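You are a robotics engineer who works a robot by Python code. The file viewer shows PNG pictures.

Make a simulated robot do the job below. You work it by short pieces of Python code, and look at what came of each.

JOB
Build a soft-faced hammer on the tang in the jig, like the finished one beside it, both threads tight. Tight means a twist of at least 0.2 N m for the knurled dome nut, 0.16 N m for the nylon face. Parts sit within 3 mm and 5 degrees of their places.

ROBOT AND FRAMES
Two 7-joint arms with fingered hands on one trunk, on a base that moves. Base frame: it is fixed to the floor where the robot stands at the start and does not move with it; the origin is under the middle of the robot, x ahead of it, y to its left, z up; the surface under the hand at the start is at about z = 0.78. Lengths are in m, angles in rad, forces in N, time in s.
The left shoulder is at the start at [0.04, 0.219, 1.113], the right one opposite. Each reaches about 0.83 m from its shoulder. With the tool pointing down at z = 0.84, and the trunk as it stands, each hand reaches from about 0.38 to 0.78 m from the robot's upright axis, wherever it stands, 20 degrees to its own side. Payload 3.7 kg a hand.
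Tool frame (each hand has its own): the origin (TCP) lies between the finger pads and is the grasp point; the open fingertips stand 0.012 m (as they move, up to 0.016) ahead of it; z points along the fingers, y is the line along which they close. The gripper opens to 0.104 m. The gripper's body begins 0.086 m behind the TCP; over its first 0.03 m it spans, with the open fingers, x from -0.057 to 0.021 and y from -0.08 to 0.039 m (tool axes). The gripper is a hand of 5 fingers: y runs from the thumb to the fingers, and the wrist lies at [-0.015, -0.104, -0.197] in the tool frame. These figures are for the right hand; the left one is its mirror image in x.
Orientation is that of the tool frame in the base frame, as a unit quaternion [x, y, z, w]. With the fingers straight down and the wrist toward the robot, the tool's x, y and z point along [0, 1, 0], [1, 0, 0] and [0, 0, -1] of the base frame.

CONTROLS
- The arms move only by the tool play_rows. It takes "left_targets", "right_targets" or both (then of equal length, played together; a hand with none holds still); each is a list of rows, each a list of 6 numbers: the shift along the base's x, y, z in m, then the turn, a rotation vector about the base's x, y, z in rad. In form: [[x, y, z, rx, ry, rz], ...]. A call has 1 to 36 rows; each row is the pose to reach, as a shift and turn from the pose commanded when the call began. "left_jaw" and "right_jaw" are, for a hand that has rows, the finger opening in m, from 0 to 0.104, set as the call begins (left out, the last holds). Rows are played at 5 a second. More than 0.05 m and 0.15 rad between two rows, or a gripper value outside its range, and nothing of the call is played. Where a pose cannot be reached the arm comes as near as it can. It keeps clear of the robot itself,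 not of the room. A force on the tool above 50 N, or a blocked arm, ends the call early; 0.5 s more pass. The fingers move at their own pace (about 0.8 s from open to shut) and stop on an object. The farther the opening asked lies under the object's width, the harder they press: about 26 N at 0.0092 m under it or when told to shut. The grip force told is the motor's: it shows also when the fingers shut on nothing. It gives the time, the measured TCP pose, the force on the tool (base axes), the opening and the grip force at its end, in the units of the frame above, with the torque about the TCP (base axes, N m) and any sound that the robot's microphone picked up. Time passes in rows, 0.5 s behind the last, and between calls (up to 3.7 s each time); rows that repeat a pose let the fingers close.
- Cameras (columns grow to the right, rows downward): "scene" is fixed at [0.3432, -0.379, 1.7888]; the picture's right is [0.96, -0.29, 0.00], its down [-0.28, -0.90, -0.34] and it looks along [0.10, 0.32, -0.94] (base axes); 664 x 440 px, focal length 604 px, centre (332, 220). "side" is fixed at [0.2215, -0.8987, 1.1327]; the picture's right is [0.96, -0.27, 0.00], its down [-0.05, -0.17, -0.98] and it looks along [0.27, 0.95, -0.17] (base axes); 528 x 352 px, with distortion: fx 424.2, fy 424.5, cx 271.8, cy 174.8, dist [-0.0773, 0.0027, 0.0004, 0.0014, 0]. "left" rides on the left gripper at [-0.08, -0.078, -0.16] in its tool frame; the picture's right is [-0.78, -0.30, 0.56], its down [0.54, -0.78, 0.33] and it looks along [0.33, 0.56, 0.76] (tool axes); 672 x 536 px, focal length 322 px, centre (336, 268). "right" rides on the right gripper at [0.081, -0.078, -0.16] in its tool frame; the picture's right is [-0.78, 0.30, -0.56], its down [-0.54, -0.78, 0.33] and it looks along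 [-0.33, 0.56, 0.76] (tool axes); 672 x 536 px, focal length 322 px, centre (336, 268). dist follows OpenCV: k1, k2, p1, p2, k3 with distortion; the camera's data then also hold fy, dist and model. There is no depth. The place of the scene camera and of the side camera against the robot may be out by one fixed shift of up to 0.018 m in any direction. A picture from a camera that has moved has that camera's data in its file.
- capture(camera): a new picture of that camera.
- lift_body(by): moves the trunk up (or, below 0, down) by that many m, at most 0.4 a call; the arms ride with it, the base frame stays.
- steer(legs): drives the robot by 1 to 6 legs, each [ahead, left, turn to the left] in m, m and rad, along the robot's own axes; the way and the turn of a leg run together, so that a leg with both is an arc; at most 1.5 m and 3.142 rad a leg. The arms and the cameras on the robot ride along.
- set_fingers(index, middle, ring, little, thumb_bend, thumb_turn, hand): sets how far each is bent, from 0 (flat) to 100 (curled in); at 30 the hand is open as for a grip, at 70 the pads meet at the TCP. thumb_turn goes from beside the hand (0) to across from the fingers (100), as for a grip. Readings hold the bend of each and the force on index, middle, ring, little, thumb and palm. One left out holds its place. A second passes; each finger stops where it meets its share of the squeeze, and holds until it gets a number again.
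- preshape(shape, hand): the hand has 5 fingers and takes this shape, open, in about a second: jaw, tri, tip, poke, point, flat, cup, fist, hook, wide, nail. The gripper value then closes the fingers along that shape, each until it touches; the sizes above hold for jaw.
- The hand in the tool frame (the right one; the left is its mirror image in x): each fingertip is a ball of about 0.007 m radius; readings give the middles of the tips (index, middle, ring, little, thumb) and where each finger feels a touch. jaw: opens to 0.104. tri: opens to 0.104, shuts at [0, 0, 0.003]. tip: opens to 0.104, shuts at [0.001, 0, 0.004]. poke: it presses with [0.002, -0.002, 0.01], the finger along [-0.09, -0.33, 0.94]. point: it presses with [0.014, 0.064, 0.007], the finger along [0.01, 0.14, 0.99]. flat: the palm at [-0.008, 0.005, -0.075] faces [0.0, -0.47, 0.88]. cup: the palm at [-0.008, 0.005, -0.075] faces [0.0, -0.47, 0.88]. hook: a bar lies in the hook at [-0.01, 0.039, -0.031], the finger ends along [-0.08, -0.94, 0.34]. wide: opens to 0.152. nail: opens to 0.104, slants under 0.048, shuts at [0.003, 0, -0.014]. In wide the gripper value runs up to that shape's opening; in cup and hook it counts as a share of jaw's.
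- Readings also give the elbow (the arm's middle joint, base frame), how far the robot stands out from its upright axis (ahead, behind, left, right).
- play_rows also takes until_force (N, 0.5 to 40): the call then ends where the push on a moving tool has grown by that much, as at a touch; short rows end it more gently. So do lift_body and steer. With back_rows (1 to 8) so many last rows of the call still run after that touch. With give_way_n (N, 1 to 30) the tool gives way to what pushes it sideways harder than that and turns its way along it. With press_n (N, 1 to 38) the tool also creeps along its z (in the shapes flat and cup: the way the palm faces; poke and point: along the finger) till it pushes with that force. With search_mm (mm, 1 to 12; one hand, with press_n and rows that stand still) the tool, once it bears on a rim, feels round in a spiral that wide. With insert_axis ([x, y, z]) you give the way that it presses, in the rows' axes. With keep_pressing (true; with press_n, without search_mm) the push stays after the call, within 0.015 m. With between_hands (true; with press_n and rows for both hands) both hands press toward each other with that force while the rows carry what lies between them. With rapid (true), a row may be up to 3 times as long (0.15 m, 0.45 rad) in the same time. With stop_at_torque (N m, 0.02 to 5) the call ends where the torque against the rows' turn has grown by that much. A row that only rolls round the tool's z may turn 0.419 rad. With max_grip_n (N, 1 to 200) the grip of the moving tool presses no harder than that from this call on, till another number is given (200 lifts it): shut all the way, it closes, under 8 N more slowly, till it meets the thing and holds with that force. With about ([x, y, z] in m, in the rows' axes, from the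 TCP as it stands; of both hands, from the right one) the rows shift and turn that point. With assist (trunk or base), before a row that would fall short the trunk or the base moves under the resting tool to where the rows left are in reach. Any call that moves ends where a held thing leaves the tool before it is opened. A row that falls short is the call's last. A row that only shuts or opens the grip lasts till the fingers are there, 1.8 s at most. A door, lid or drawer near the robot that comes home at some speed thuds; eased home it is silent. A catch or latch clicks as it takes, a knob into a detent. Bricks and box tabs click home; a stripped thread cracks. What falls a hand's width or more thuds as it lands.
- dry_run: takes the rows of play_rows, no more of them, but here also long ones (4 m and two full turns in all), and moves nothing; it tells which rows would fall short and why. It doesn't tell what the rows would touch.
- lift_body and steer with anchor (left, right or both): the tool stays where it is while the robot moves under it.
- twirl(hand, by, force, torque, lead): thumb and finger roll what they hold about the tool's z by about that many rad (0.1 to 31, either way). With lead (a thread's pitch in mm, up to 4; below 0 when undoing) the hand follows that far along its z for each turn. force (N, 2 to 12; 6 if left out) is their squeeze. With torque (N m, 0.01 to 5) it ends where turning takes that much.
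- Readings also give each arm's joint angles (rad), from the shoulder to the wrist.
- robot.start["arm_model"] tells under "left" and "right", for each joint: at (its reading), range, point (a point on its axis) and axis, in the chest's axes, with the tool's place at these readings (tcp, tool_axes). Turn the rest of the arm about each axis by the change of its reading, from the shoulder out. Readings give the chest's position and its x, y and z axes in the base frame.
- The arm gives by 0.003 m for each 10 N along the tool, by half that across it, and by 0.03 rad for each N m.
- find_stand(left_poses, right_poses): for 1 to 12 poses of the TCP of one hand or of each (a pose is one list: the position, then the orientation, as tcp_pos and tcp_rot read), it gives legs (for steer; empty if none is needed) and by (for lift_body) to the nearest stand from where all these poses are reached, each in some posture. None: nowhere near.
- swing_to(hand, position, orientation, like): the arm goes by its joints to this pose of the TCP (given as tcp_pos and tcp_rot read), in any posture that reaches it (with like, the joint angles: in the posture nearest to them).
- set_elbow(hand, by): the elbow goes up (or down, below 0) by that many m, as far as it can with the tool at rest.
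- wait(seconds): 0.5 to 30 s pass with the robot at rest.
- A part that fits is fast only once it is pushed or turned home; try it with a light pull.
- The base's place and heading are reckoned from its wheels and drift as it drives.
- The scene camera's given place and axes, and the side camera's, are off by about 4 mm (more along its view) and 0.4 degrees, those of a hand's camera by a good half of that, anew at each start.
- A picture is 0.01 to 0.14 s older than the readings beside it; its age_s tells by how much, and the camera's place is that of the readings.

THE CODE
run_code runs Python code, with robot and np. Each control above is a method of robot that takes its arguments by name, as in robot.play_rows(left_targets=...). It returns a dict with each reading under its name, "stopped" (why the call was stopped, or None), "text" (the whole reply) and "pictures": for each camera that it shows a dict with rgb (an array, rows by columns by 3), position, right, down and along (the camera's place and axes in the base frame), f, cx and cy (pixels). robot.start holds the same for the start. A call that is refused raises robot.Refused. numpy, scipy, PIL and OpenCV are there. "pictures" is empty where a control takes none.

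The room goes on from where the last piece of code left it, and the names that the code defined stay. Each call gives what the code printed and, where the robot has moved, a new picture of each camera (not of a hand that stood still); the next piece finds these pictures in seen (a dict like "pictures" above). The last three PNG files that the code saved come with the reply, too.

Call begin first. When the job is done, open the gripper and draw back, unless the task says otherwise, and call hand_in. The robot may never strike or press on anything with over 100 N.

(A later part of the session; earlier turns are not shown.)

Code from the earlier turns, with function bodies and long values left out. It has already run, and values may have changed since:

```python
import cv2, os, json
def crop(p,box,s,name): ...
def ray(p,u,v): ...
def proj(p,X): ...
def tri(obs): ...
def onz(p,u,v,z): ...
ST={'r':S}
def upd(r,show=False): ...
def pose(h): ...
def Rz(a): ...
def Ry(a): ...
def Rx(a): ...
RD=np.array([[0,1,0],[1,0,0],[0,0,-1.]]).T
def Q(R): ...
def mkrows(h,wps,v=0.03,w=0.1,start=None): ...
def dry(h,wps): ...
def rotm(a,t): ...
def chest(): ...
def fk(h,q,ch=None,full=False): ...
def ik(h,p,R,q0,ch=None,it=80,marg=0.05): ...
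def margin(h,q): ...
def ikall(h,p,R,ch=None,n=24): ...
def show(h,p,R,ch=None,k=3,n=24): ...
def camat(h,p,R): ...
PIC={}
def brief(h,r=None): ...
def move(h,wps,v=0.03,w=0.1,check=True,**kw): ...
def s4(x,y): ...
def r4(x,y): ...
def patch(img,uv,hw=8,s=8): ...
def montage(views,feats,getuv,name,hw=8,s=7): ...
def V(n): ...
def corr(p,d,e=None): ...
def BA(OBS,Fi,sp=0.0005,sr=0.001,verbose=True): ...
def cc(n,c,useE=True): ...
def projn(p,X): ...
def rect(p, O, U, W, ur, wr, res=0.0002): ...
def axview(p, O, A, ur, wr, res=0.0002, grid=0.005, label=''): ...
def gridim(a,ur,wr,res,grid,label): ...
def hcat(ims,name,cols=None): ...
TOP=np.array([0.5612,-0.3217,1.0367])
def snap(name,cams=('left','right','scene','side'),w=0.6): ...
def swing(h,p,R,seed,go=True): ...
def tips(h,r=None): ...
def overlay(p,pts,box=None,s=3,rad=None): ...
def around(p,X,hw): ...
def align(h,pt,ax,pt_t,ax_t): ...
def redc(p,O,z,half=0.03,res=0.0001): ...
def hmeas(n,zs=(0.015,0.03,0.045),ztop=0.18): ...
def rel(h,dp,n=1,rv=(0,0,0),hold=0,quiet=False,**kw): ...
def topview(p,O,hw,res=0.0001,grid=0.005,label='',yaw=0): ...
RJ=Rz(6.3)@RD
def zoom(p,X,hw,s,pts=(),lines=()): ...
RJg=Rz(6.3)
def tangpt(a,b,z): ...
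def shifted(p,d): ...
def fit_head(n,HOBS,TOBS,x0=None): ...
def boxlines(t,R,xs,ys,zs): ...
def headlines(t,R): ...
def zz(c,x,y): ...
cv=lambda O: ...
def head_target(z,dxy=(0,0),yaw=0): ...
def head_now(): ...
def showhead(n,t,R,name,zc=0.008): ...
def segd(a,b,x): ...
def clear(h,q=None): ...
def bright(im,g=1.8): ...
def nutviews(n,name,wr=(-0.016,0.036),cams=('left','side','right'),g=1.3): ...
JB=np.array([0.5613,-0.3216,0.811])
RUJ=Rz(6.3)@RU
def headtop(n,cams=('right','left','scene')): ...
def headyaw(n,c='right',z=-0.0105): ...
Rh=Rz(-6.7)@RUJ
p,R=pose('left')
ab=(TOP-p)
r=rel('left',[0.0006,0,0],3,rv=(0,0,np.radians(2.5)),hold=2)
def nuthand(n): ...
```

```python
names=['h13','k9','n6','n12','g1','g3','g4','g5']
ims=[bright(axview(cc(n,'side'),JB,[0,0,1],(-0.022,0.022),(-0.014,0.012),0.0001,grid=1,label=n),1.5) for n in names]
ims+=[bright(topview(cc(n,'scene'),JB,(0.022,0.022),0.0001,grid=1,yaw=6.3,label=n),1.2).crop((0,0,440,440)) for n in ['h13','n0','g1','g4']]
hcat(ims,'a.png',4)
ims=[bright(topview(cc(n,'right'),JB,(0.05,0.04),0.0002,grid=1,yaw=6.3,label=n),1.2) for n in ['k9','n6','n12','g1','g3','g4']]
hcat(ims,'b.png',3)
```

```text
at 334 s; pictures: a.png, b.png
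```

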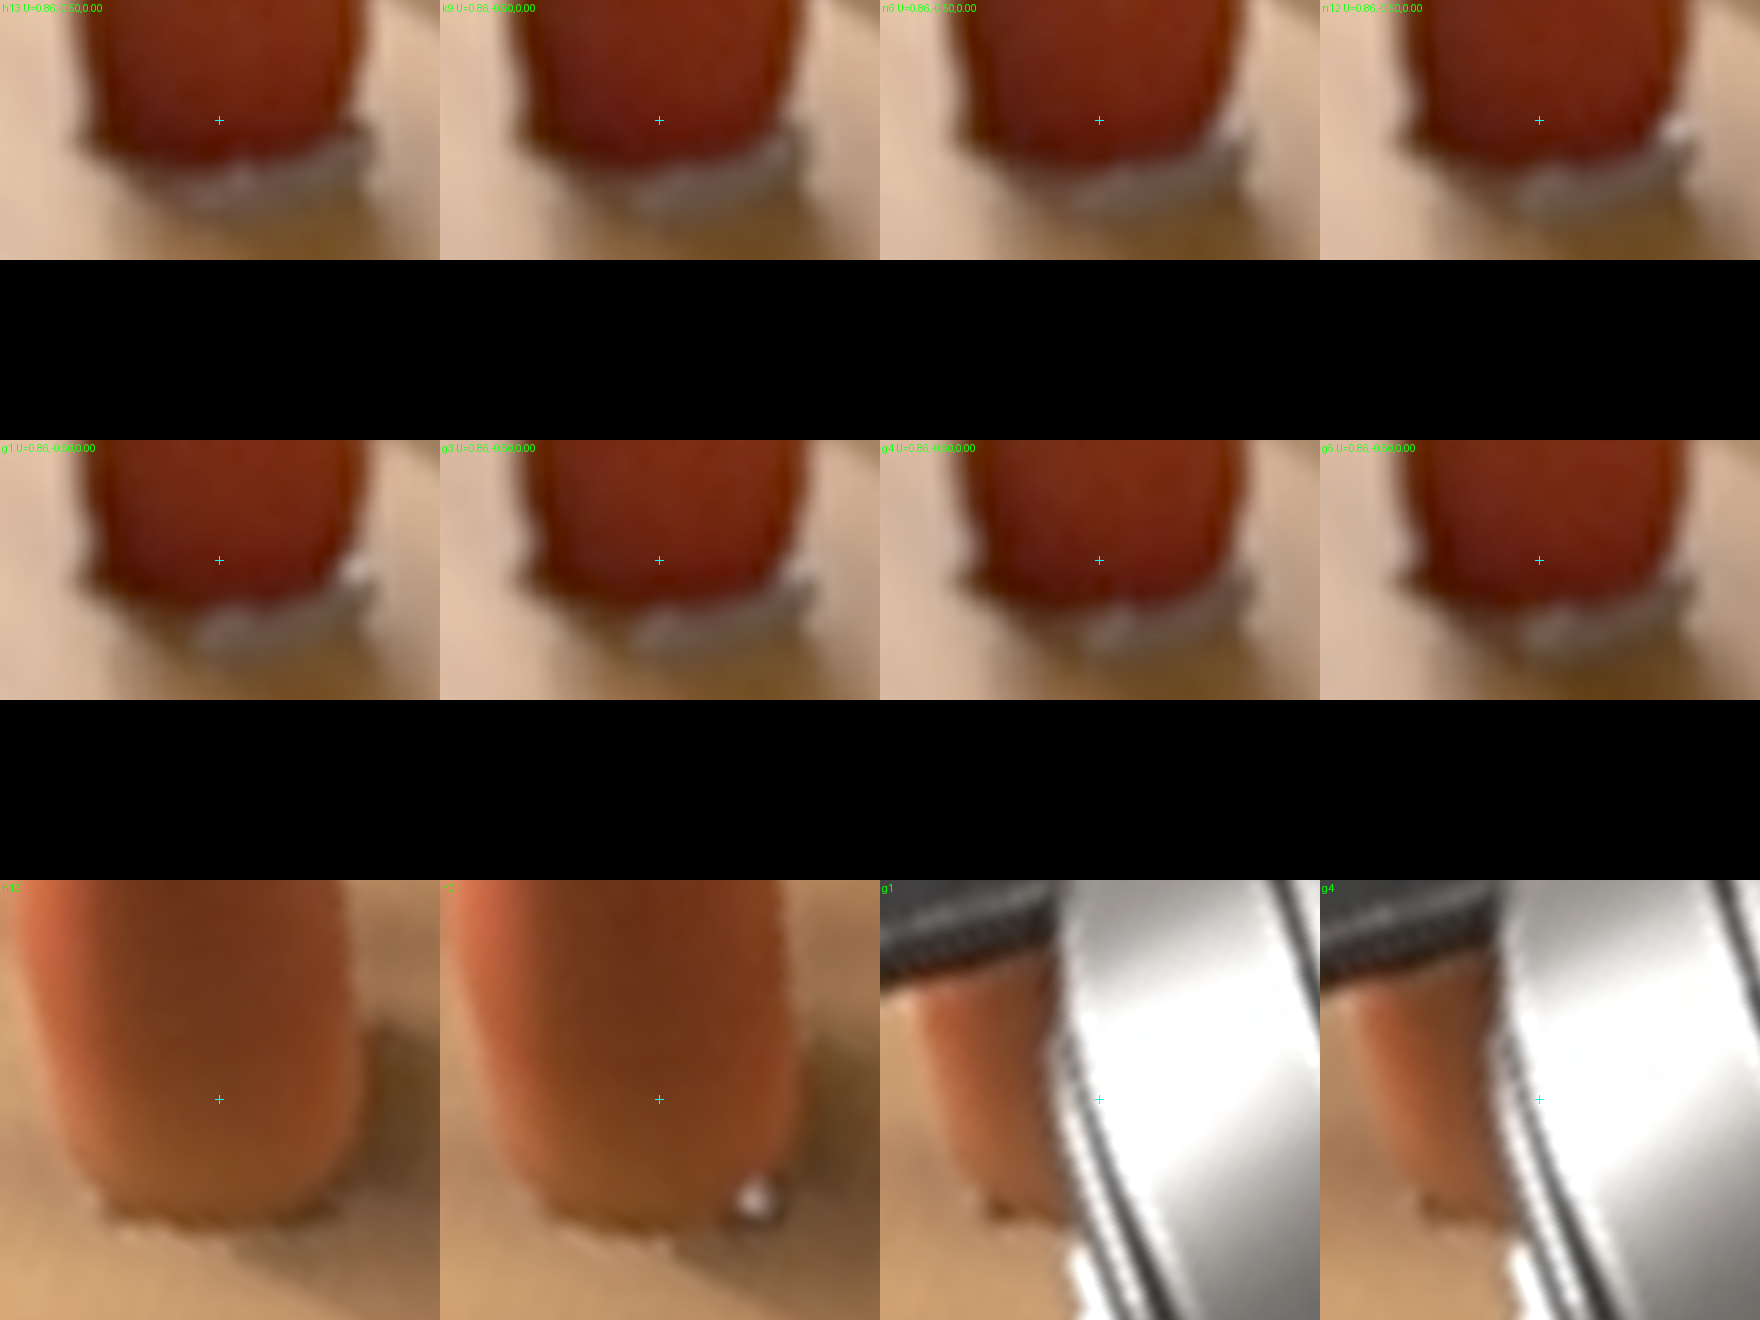

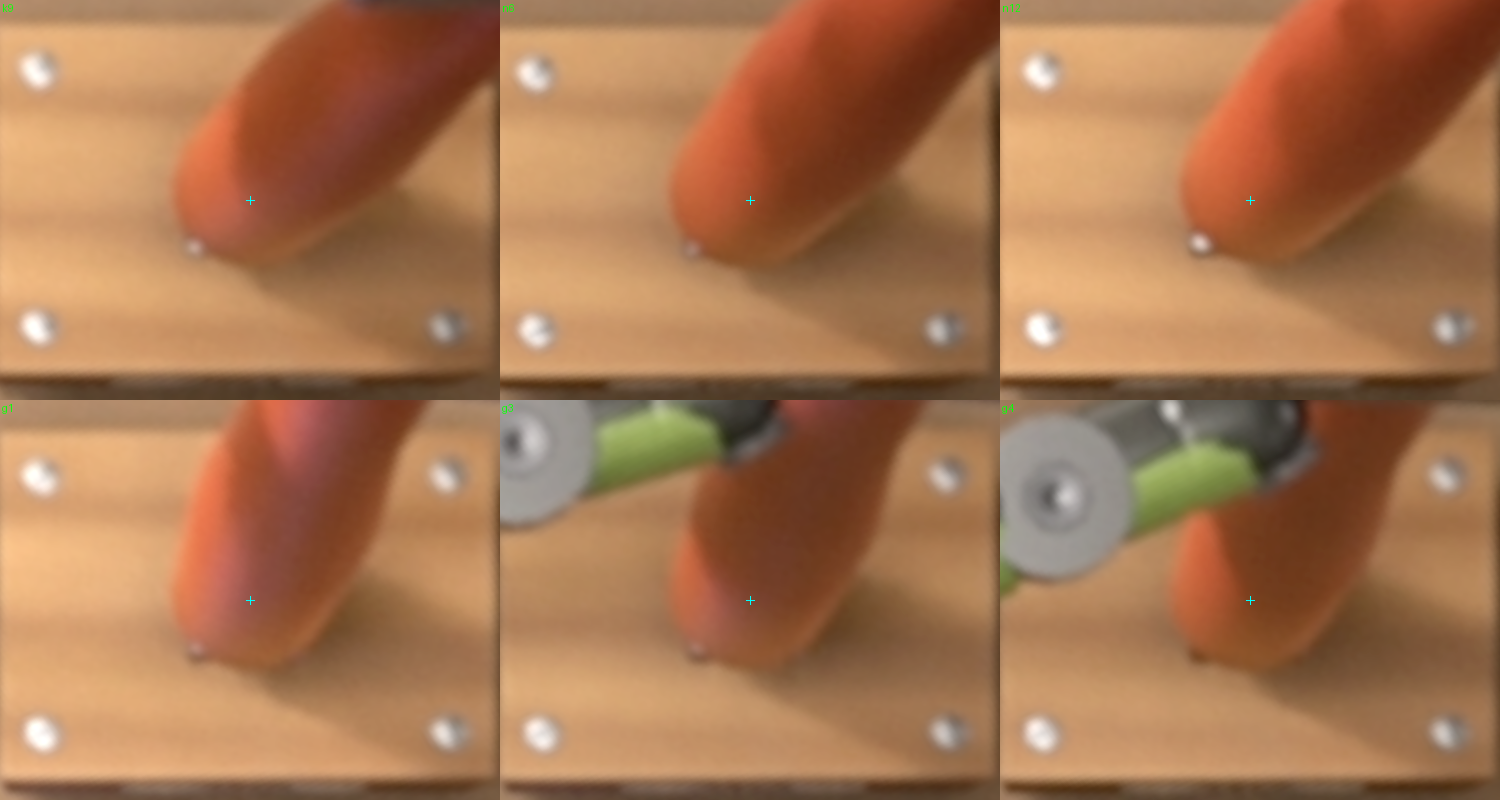

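```python
rel('left',[0,0,0],1,rv=(0,0,-np.radians(2.0)),quiet=True)
rel('left',[0,0,0],4,left_jaw=0.042)
d=snap('g6'); print(headyaw('g6'))
RF=Ry(-35)@RD
wp=[([0.56,-0.325,1.09],RJ),([0.50,-0.42,1.08],RJ),([0.50,-0.44,0.95],Ry(-20)@RD),([0.53,-0.44,0.835],RF)]
c=camat('right',*wp[-1]); print(c['position'],proj(c,JB),np.array(wp[-1][0])+RF@[-0.015,-0.104,-0.197])
print(dry('right',wp))
```

```text
left stop: None | p [ 0.56   -0.2995  1.0133] F [0.1, 0.5, -0.1] T [0.01, -0.01, 0.0] gap 0.0427 grip 0.0 ff [0.1, 0.0, 0.0, 0.0, 0.1, 0.0] elb [0.4135, 0.1559, 1.1087] q [1.506, 0.014, -1.953, 1.58, -0.426, -0.862, -2.63]
   > left joints allow a turn about the tool's z of: [2.269, -1.222]
(np.float64(-1.9), -26.7, np.float64(99.5))
[ 0.3759 -0.3594  0.9203] [142.2855 224.9065] [ 0.3318 -0.455   0.9367]
every row is in reach
right fingertips at the last pose, as now bent (base frame): [[0.553, -0.44, 0.846], [0.5, -0.449, 0.871], [0.493, -0.465, 0.876], [0.489, -0.476, 0.88], [0.511, -0.44, 0.818]]
at 337 s; pictures: scene, left, side
```

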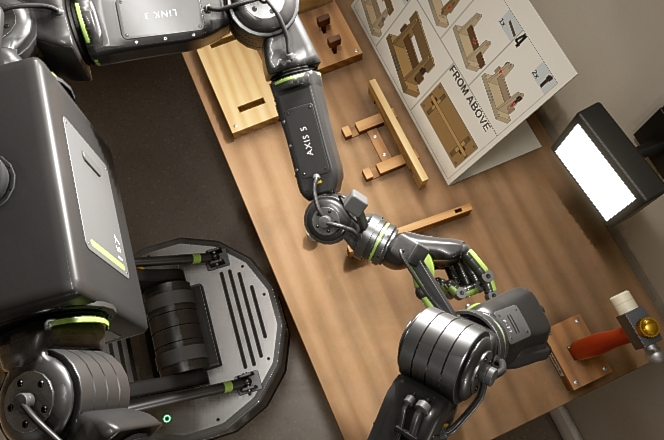

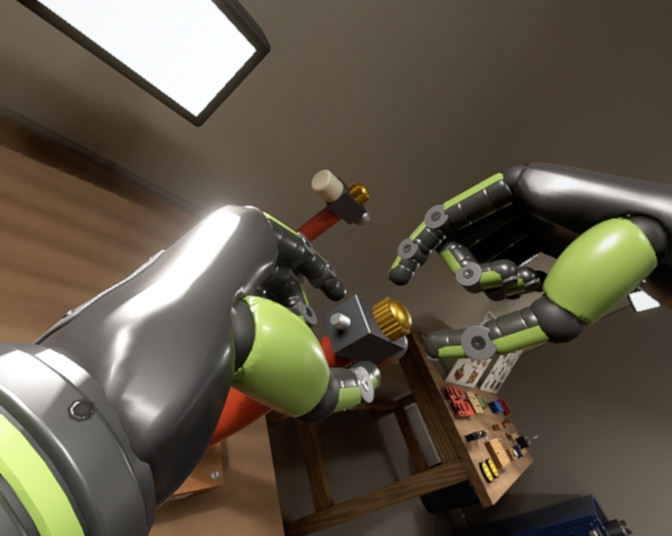

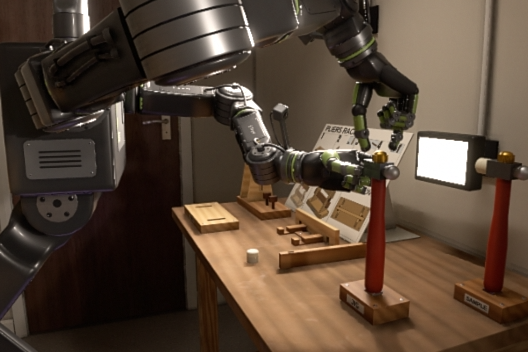

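```python
move('right',wp,v=0.02,hold=1)
d=snap('f1')
def flangeview(n,c='right'):
    return [bright(axview(cc(n,c),JB,[0,0,1],(-0.025,0.025),(-0.022,0.012),0.00007,grid=1,label=n),1.4),bright(topview(cc(n,c),JB+[0,0,-0.0035],(0.05,0.045),0.000125,grid=0.01,yaw=6.3,label=n),1.4)]
hcat(flangeview('f1'),'a.png')
```

```text
right stop: None | p [ 0.5295 -0.4396  0.8356] F [-0.4, -0.4, -0.6] T [0.03, -0.01, 0.02] gap 0.0376 grip 0.1 ff [0.0, 0.0, 0.0, 0.0, 0.0, 0.1] elb [0.1395, -0.5836, 1.1181] q [1.386, 1.491, -2.128, 2.03, -0.721, -0.684, 2.208]
   > right joints allow a turn about the tool's z of: [2.443, -0.524]
    err mm [-0.5  0.4  0.6] deg [-0.3293 -0.1528  0.236 ]
at 342 s; pictures: scene, right, side, a.png
```

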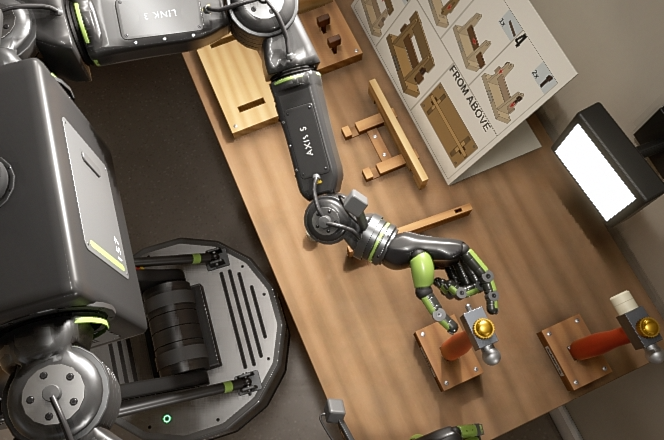

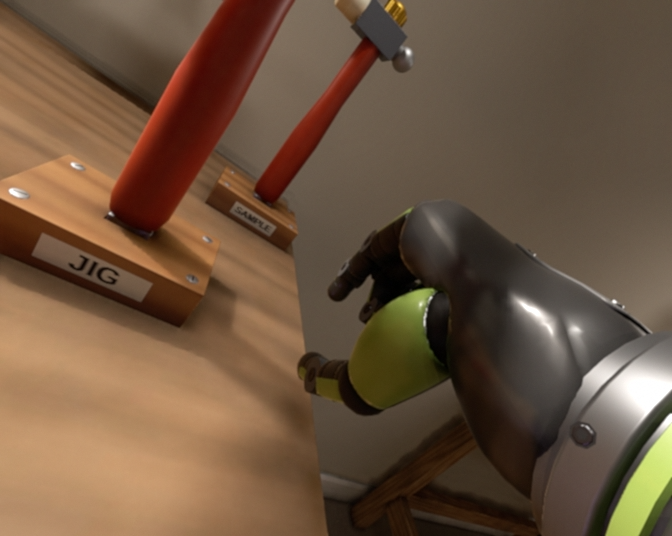

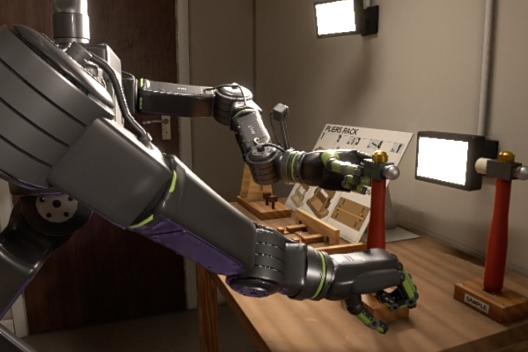

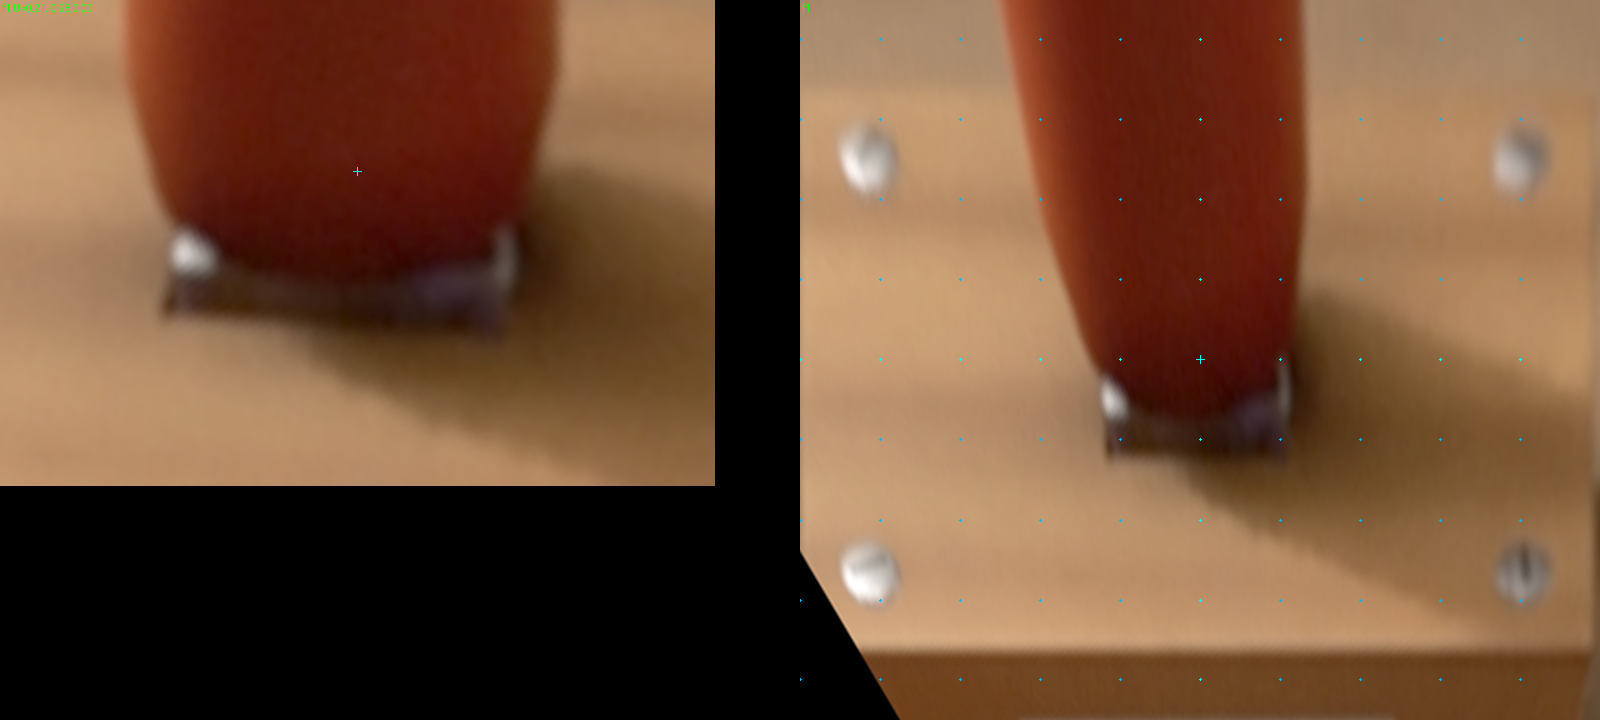

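```python
def edgefit(a,xs,y0,y1,sign):
    g=np.gradient(cv2.GaussianBlur(a,(0,0),2),axis=0)*sign; ys=[]
    for x in xs:
        c=np.clip(g[y0:y1,x],0,None); k=c.argmax(); w=c[max(0,k-6):k+7]**2; ys.append(y0+(np.arange(max(0,k-6),max(0,k-6)+len(w))*w).sum()/w.sum())
    m=np.polyfit(xs,ys,1); return -np.degrees(np.arctan(m[0])),np.mean(ys)
def flangeyaw(n):
    res=0.000125; U=RJg@np.array([0,-1,0]);W=RJg@np.array([1,0,0])
    a=rect(cc(n,'right'),JB+[0,0,-0.0035],U,W,(-0.05,0.05),(-0.045,0.045),res).astype(float)
    a=np.log(a[:,:,0]+a[:,:,1]+10)
    f=edgefit(a,np.arange(318,476),445,480,1); j=edgefit(a,np.arange(120,700),635,670,-1)
    return round(f[0]-j[0],2),round((j[1]-f[1])*0.125,2)
def sceneimg(n): return rect(cc(n,'scene'),TOP+[0,0,-0.0105],RJg@np.array([0,-1,0]),RJg@np.array([1,0,0]),(-0.05,0.05),(-0.03,0.03),0.0002).astype('f4').mean(2)
REF=sceneimg('f1'); MK=np.zeros(REF.shape,'u1'); MK[75:235,290:470]=1; MK[125:185,60:170]=1
def headrel(n):
    Wm=np.eye(2,3,dtype='f4'); im=sceneimg(n)
    cc_,Wm=cv2.findTransformECC(im,REF,Wm,cv2.MOTION_EUCLIDEAN,(3,200,1e-6),MK,5)
    c=Wm@np.array([250,150,1.])-[250,150]
    return round(float(np.degrees(np.arctan2(Wm[1,0],Wm[0,0]))),2),(np.array([c[1],c[0]])*0.2).round(2),round(cc_,3)
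print(flangeyaw('f1'),headrel('n0'))
r=upd(robot.play_rows(left_targets=[[0]*6]*6,left_jaw=0.0,max_grip_n=14))
def rock(deg,name):
    p,R=pose('left'); ab=(TOP-p); ab[2]=0
    if deg: rel('left',[0,0,0],3,rv=(0,0,np.radians(deg)),about=ab.tolist(),quiet=True)
    Ts=[]
    for i in range(5): Ts.append(upd(robot.wait(seconds=0.5))['left_ft_torque'])
    snap(name,w=0); print(deg,'flange',flangeyaw(name),'head',headrel(name),'T',np.mean(Ts,0).round(3),'F',ST['r']['left_mean force'])
rock(0,'q0'); rock(3,'q1'); rock(-3,'q2'); rock(-3,'q3'); rock(-3,'q4'); rock(-3,'q5')
hcat([flangeview(n)[1] for n in ('q1','q5')]+[headtop(n,('scene',))[0] for n in ('q1','q5')],'a.png',2)
```

```text
(np.float64(-1.8), np.float64(24.42)) (1.51, array([-0.6 ,  0.77]), 0.887)
0 flange (np.float64(-1.44), np.float64(24.5)) head (-0.17, array([-1.28,  0.12]), 0.979) T [0.008 0.028 0.008] F [-0.02, 0.1, -0.01]
3 flange (np.float64(-1.17), np.float64(24.52)) head (0.25, array([-2.34,  0.45]), 0.972) T [-0.022  0.004 -0.098] F [0.92, 0.65, 0.71]
-3 flange (np.float64(-1.03), np.float64(24.56)) head (-0.23, array([-1.18,  0.08]), 0.981) T [-0.008 -0.02   0.014] F [0.33, -0.35, 0.34]
-3 flange (np.float64(-0.72), np.float64(24.57)) head (-2.21, array([-0.98, -0.51]), 0.966) T [-0.002 -0.022  0.038] F [0.39, 0.09, 1.39]
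-3 flange (np.float64(-1.16), np.float64(24.53)) head (-4.33, array([-0.85, -0.5 ]), 0.954) T [0.018 0.014 0.03 ] F [0.25, -0.13, 0.16]
-3 flange (np.float64(-0.79), np.float64(24.58)) head (-5.04, array([-0.31,  0.13]), 0.939) T [-0.004 -0.052  0.102] F [0.02, -0.24, 1.7]
at 365 s; pictures: scene, left, side, a.png
```

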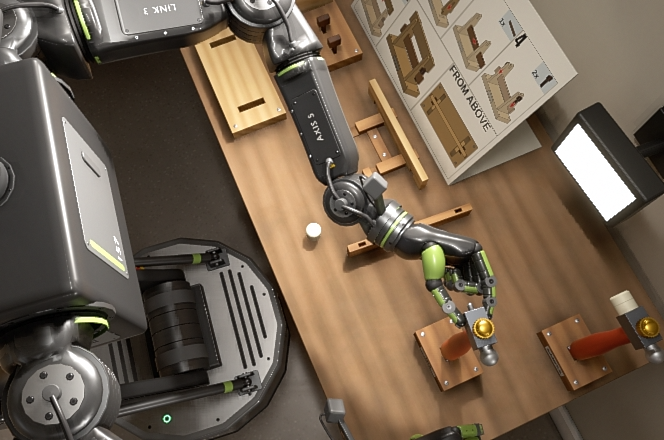

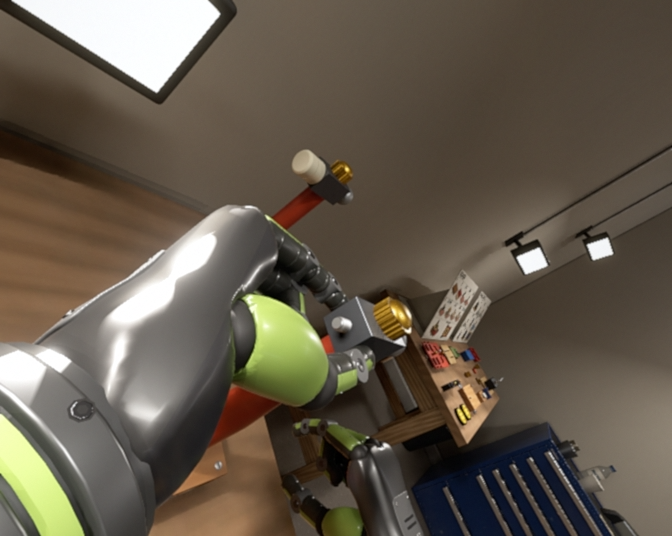

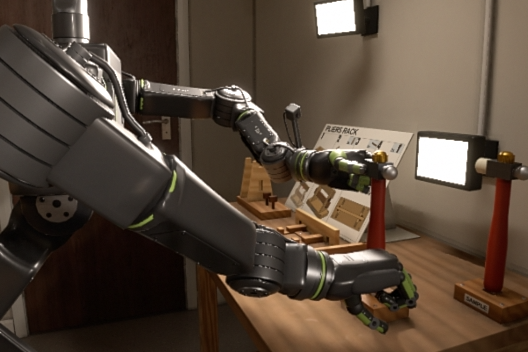

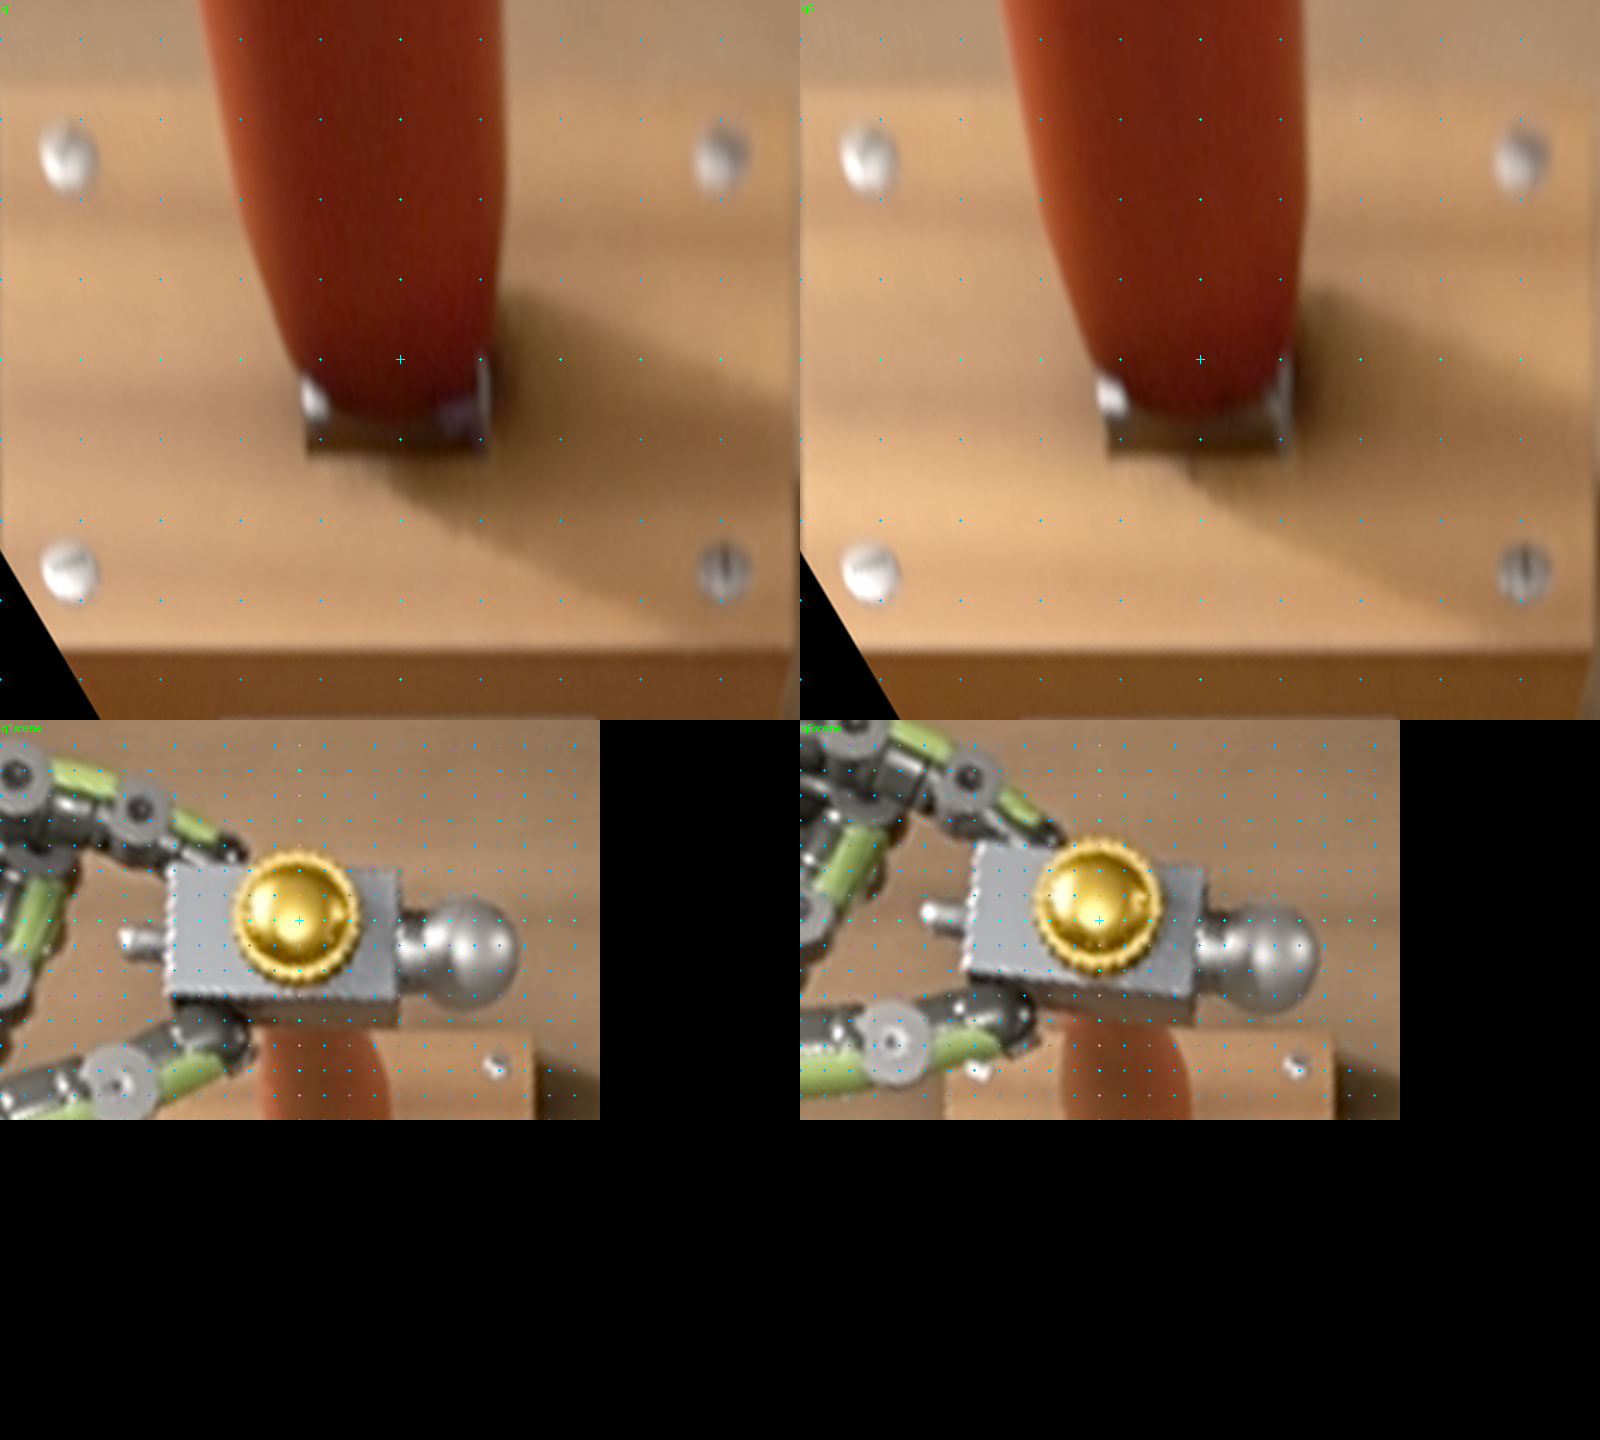

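```python
def rock(deg,name='t',fl=False):
    p,R=pose('left'); ab=(TOP-p); ab[2]=0
    if deg: rel('left',[0,0,0],3,rv=(0,0,np.radians(deg)),about=ab.tolist(),quiet=True)
    Ts=[upd(robot.wait(seconds=0.5))['left_ft_torque'] for i in range(3)]
    snap(name,cams=('scene','left','right'),w=0); h=headrel(name); T=np.mean(Ts,0)
    print(deg,'head',h,'T',T.round(3),'F',ST['r']['left_mean force'],'ff',ST['r']['left_finger forces']); return h[0],T[2]
rock(9)
for i in range(5):
    a,T=rock(2)
    if a>3.2 or abs(T)>0.24: break
hcat(headtop('t',('scene',)),'a.png')
```

```text
9 head (-1.76, array([-1.06,  0.5 ]), 0.974) T [-0.01   0.    -0.033] F [0.67, 0.44, 1.49] ff [13.4, 0.0, 0.1, 0.0, 13.3, 0.1]
2 head (-0.06, array([-0.43, -0.41]), 0.971) T [ 0.027  0.093 -0.043] F [0.02, -0.14, -3.61] ff [12.7, 0.1, 0.1, 0.1, 12.7, 0.0]
2 head (0.37, array([-0.56, -0.27]), 0.972) T [ 0.023  0.047 -0.097] F [0.35, -0.36, -2.95] ff [13.3, 0.0, 0.0, 0.0, 13.1, 0.0]
2 head (0.37, array([-1.47, -0.83]), 0.971) T [ 0.03   0.013 -0.123] F [0.77, -0.21, 0.37] ff [14.4, 0.0, 0.0, 0.1, 13.8, 0.0]
2 head (0.67, array([-1.95, -0.41]), 0.97) T [ 0.04  -0.05  -0.167] F [1.1, 0.12, 0.03] ff [15.1, 0.1, 0.0, 0.0, 13.8, 0.1]
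2 head (1.0, array([-2.  , -0.47]), 0.969) T [ 0.03  -0.06  -0.217] F [1.78, -0.11, 0.13] ff [14.9, 0.1, 0.1, 0.0, 13.4, 0.0]
at 380 s; pictures: scene, left, side, a.png
```

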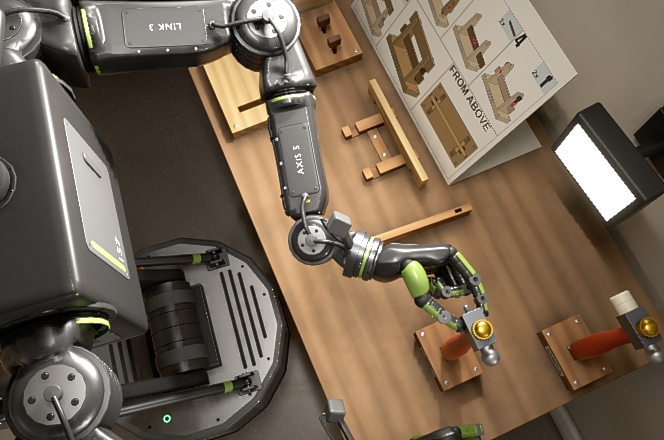

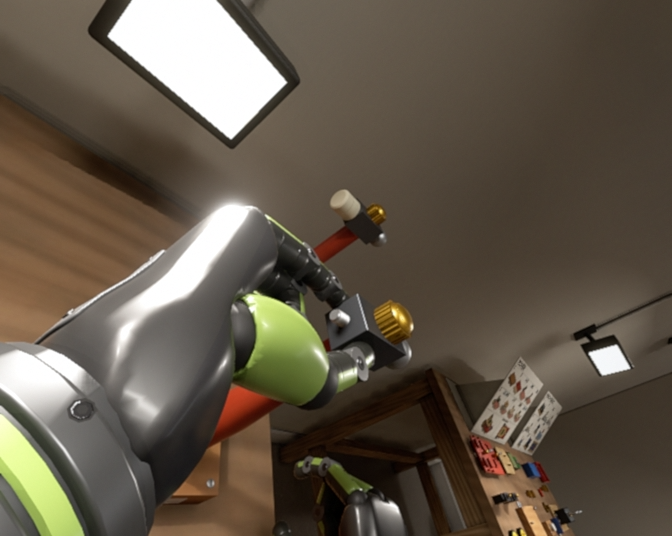

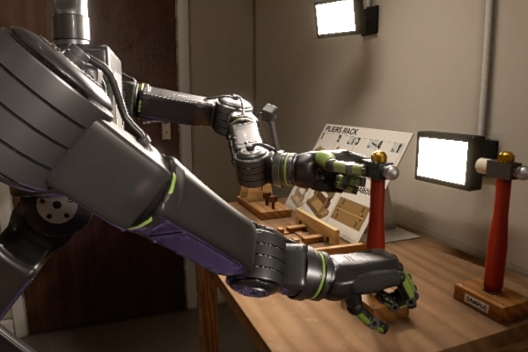

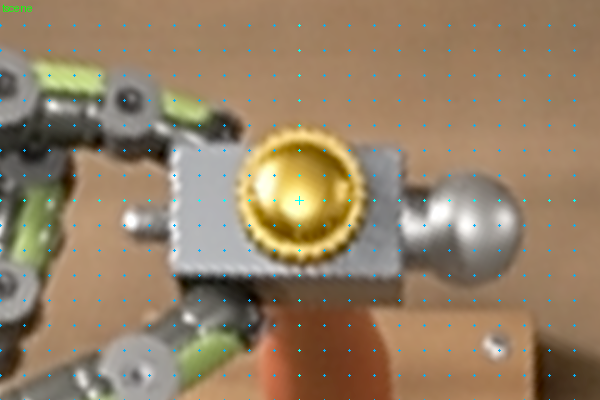

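```python
rock(-9)
rel('left',[0,0,0],4,left_jaw=0.042)
move('right',[([0.50,-0.44,0.95],Ry(-20)@RD),([0.50,-0.42,1.08],RJ),([0.56,-0.325,1.085],RJ),([0.5605,-0.321,1.055],RJ)],v=0.02,hold=1)
d=snap('g7'); print(headyaw('g7'))
hcat(nuthand('g7'),'a.png')
```

```text
-9 head (0.22, array([-1.57, -0.55]), 0.983) T [ 0.023 -0.023 -0.007] F [0.02, -0.42, -0.02] ff [12.7, 0.0, 0.0, 0.1, 12.2, 0.0]
left stop: None | p [ 0.559  -0.2996  1.0132] F [-0.3, -0.2, -0.6] T [0.04, -0.03, 0.01] gap 0.042 grip 0.1 ff [0.0, 0.1, 0.0, 0.0, 0.0, 0.0] elb [0.4108, 0.1635, 1.088] q [1.435, 0.035, -1.862, 1.587, -0.412, -0.85, -2.752]
   > left joints allow a turn about the tool's z of: [2.618, -1.222]
right stop: None | p [ 0.5623 -0.3192  1.0559] F [-0.9, 0.0, 0.4] T [-0.01, 0.0, 0.0] gap 0.0376 grip 0.1 ff [0.0, 0.0, 0.0, 0.0, 0.1, 0.1] elb [0.2563, -0.5417, 1.1714] q [1.745, 1.1, -1.398, 1.911, 1.335, -1.365, 0.728]
   > right joints allow a turn about the tool's z of: [2.793, -2.269]
    err mm [1.8 1.8 0.9] deg [ 0.1529  0.1707 -0.1381]
(np.float64(-1.9), -26.6, np.float64(91.6))
at 390 s; pictures: scene, right, left, side, a.png
```

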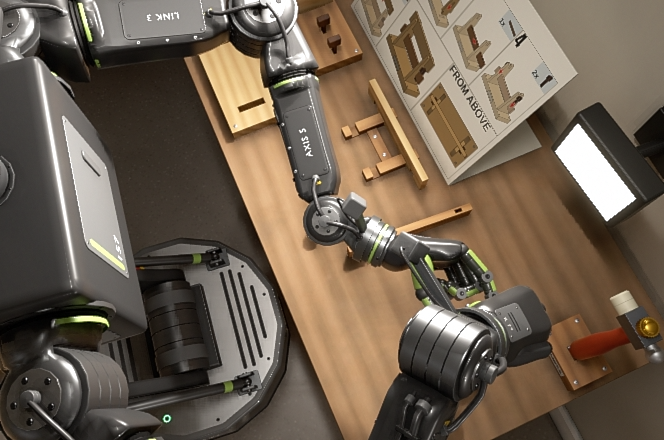

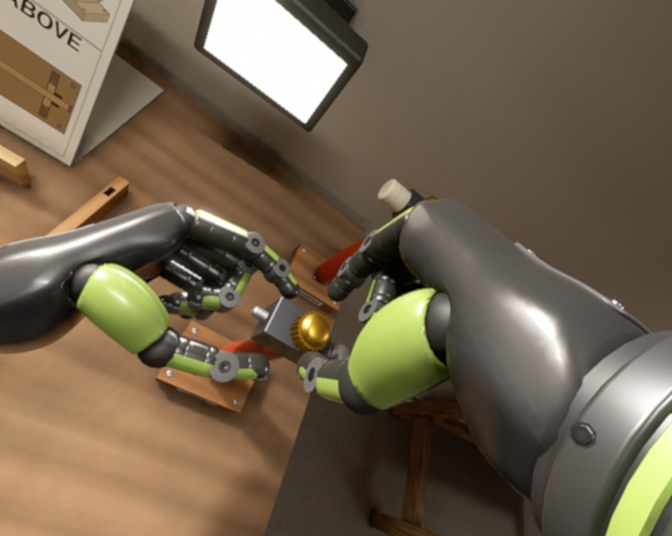

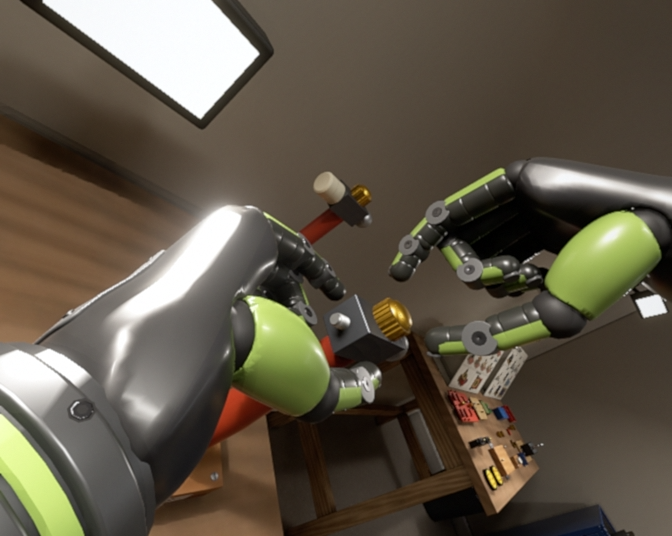

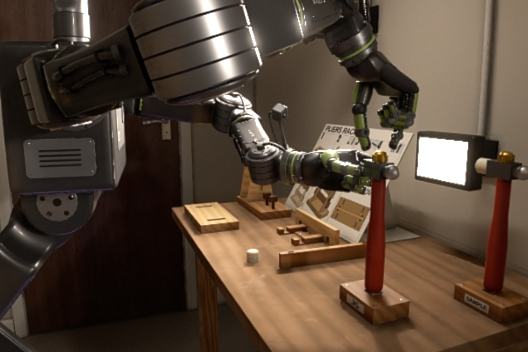

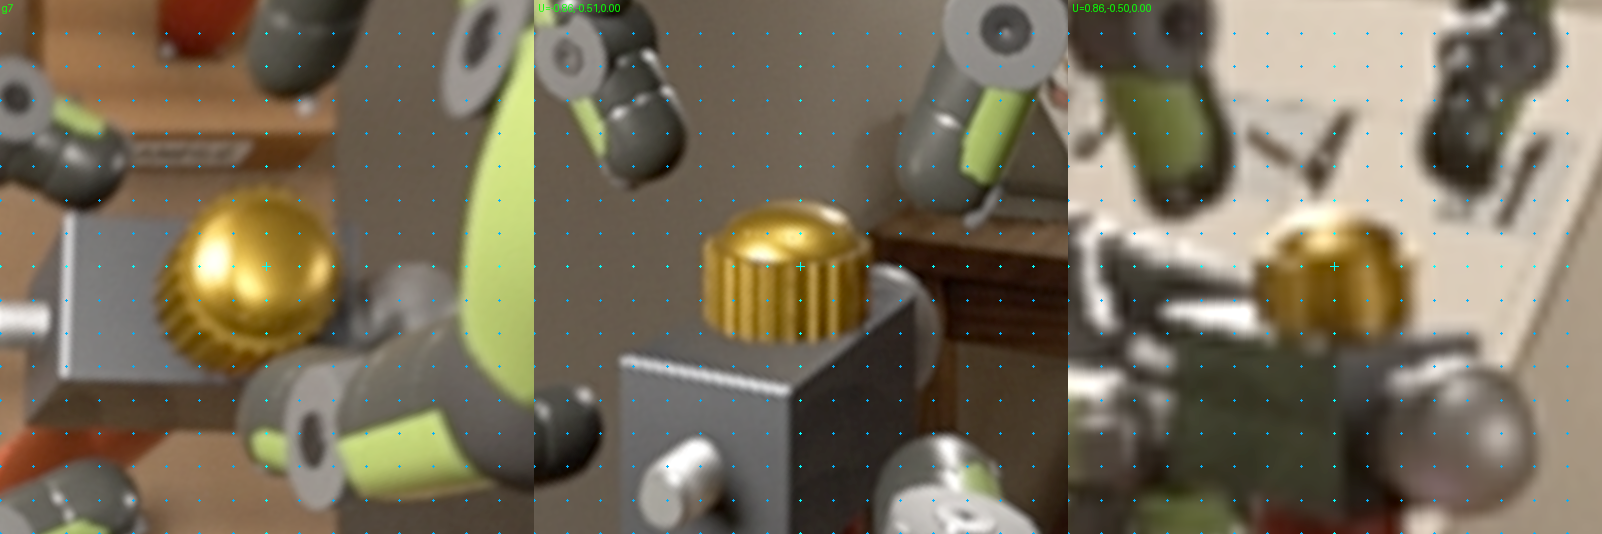

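```python
rel('right',[0.0005,-0.0012,-0.0145],6,until_force=3)
r=upd(robot.play_rows(right_targets=[[0]*6]*7,right_jaw=0.0,max_grip_n=14)); brief('right'); print(r.get('right_mean force'),r.get('right_touch'))
def tq(h,n=4):
    rs=[upd(robot.wait(seconds=0.5)) for i in range(n)]
    return np.mean([r[h+'_ft_torque'] for r in rs],0),np.mean([r[h+'_mean force'] for r in rs],0)
def rturn(deg,n=4):
    if deg: rel('right',[0,0,0],max(1,int(abs(deg)/3)),rv=(0,0,np.radians(deg)),quiet=True)
    T,F=tq('right',n); R=pose('right')[1]
    snap('t',cams=('right','left','side'),w=0)
    print(deg,'yaw %.1f'%np.degrees(np.arctan2(R[1,1],R[0,1])),'T',T.round(3),'F',F.round(1),'ff',ST['r']['right_finger forces'][0],'head',headyaw('t')[0]); return T[2]
rturn(0)
for i in range(6):
    T=rturn(4)
    if abs(T)>0.3: break
hcat(nuthand('t'),'a.png')
```

```text
right stop: None | p [ 0.5621 -0.3206  1.0408] F [0.7, 0.5, -0.3] T [0.02, 0.02, 0.02] gap 0.0376 grip 0.2 ff [0.1, 0.0, 0.1, 0.0, 0.0, 0.0] elb [0.2551, -0.5411, 1.1651] q [1.712, 1.112, -1.408, 1.929, 1.309, -1.333, 0.735]
   > right joints allow a turn about the tool's z of: [2.793, -2.618]
right stop: None | p [ 0.5625 -0.3206  1.0406] F [-1.3, 0.6, -1.3] T [-0.05, 0.04, -0.04] gap 0.0221 grip 14.3 ff [11.5, 0.0, 0.0, 0.0, 11.7, 0.0] elb [0.2562, -0.5448, 1.1652] q [1.712, 1.112, -1.408, 1.927, 1.307, -1.333, 0.737]
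   > right joints allow a turn about the tool's z of: [2.793, -2.618]
[-0.42, -0.03, -0.03] [[0.0007, 0.0127, 0.0032], None, None, None, [0.0, -0.0124, 0.0029]]
0 yaw 6.2 T [ 0.    -0.008 -0.042] F [-0.3  0.   0.1] ff 11.5 head -1.6
4 yaw 10.0 T [ 0.008  0.    -0.058] F [ 0.  -0.5  2.5] ff 12.8 head -1.1
4 yaw 14.0 T [-0.008  0.002 -0.105] F [ 0.2 -0.7  1.8] ff 12.9 head -1.2
4 yaw 18.2 T [-0.005  0.007 -0.068] F [-0.1 -0.5  2.9] ff 12.6 head -0.6
4 yaw 22.2 T [ 0.008  0.005 -0.065] F [-0.3 -0.4  3.1] ff 12.7 head -0.5
4 yaw 26.1 T [-0.008  0.008 -0.088] F [-0.3 -0.4  2.7] ff 12.7 head -0.5
4 yaw 30.0 T [ 0.005  0.017 -0.038] F [ 0.1 -0.6  3.1] ff 12.8 head -0.6
at 413 s; pictures: scene, right, side, a.png
```

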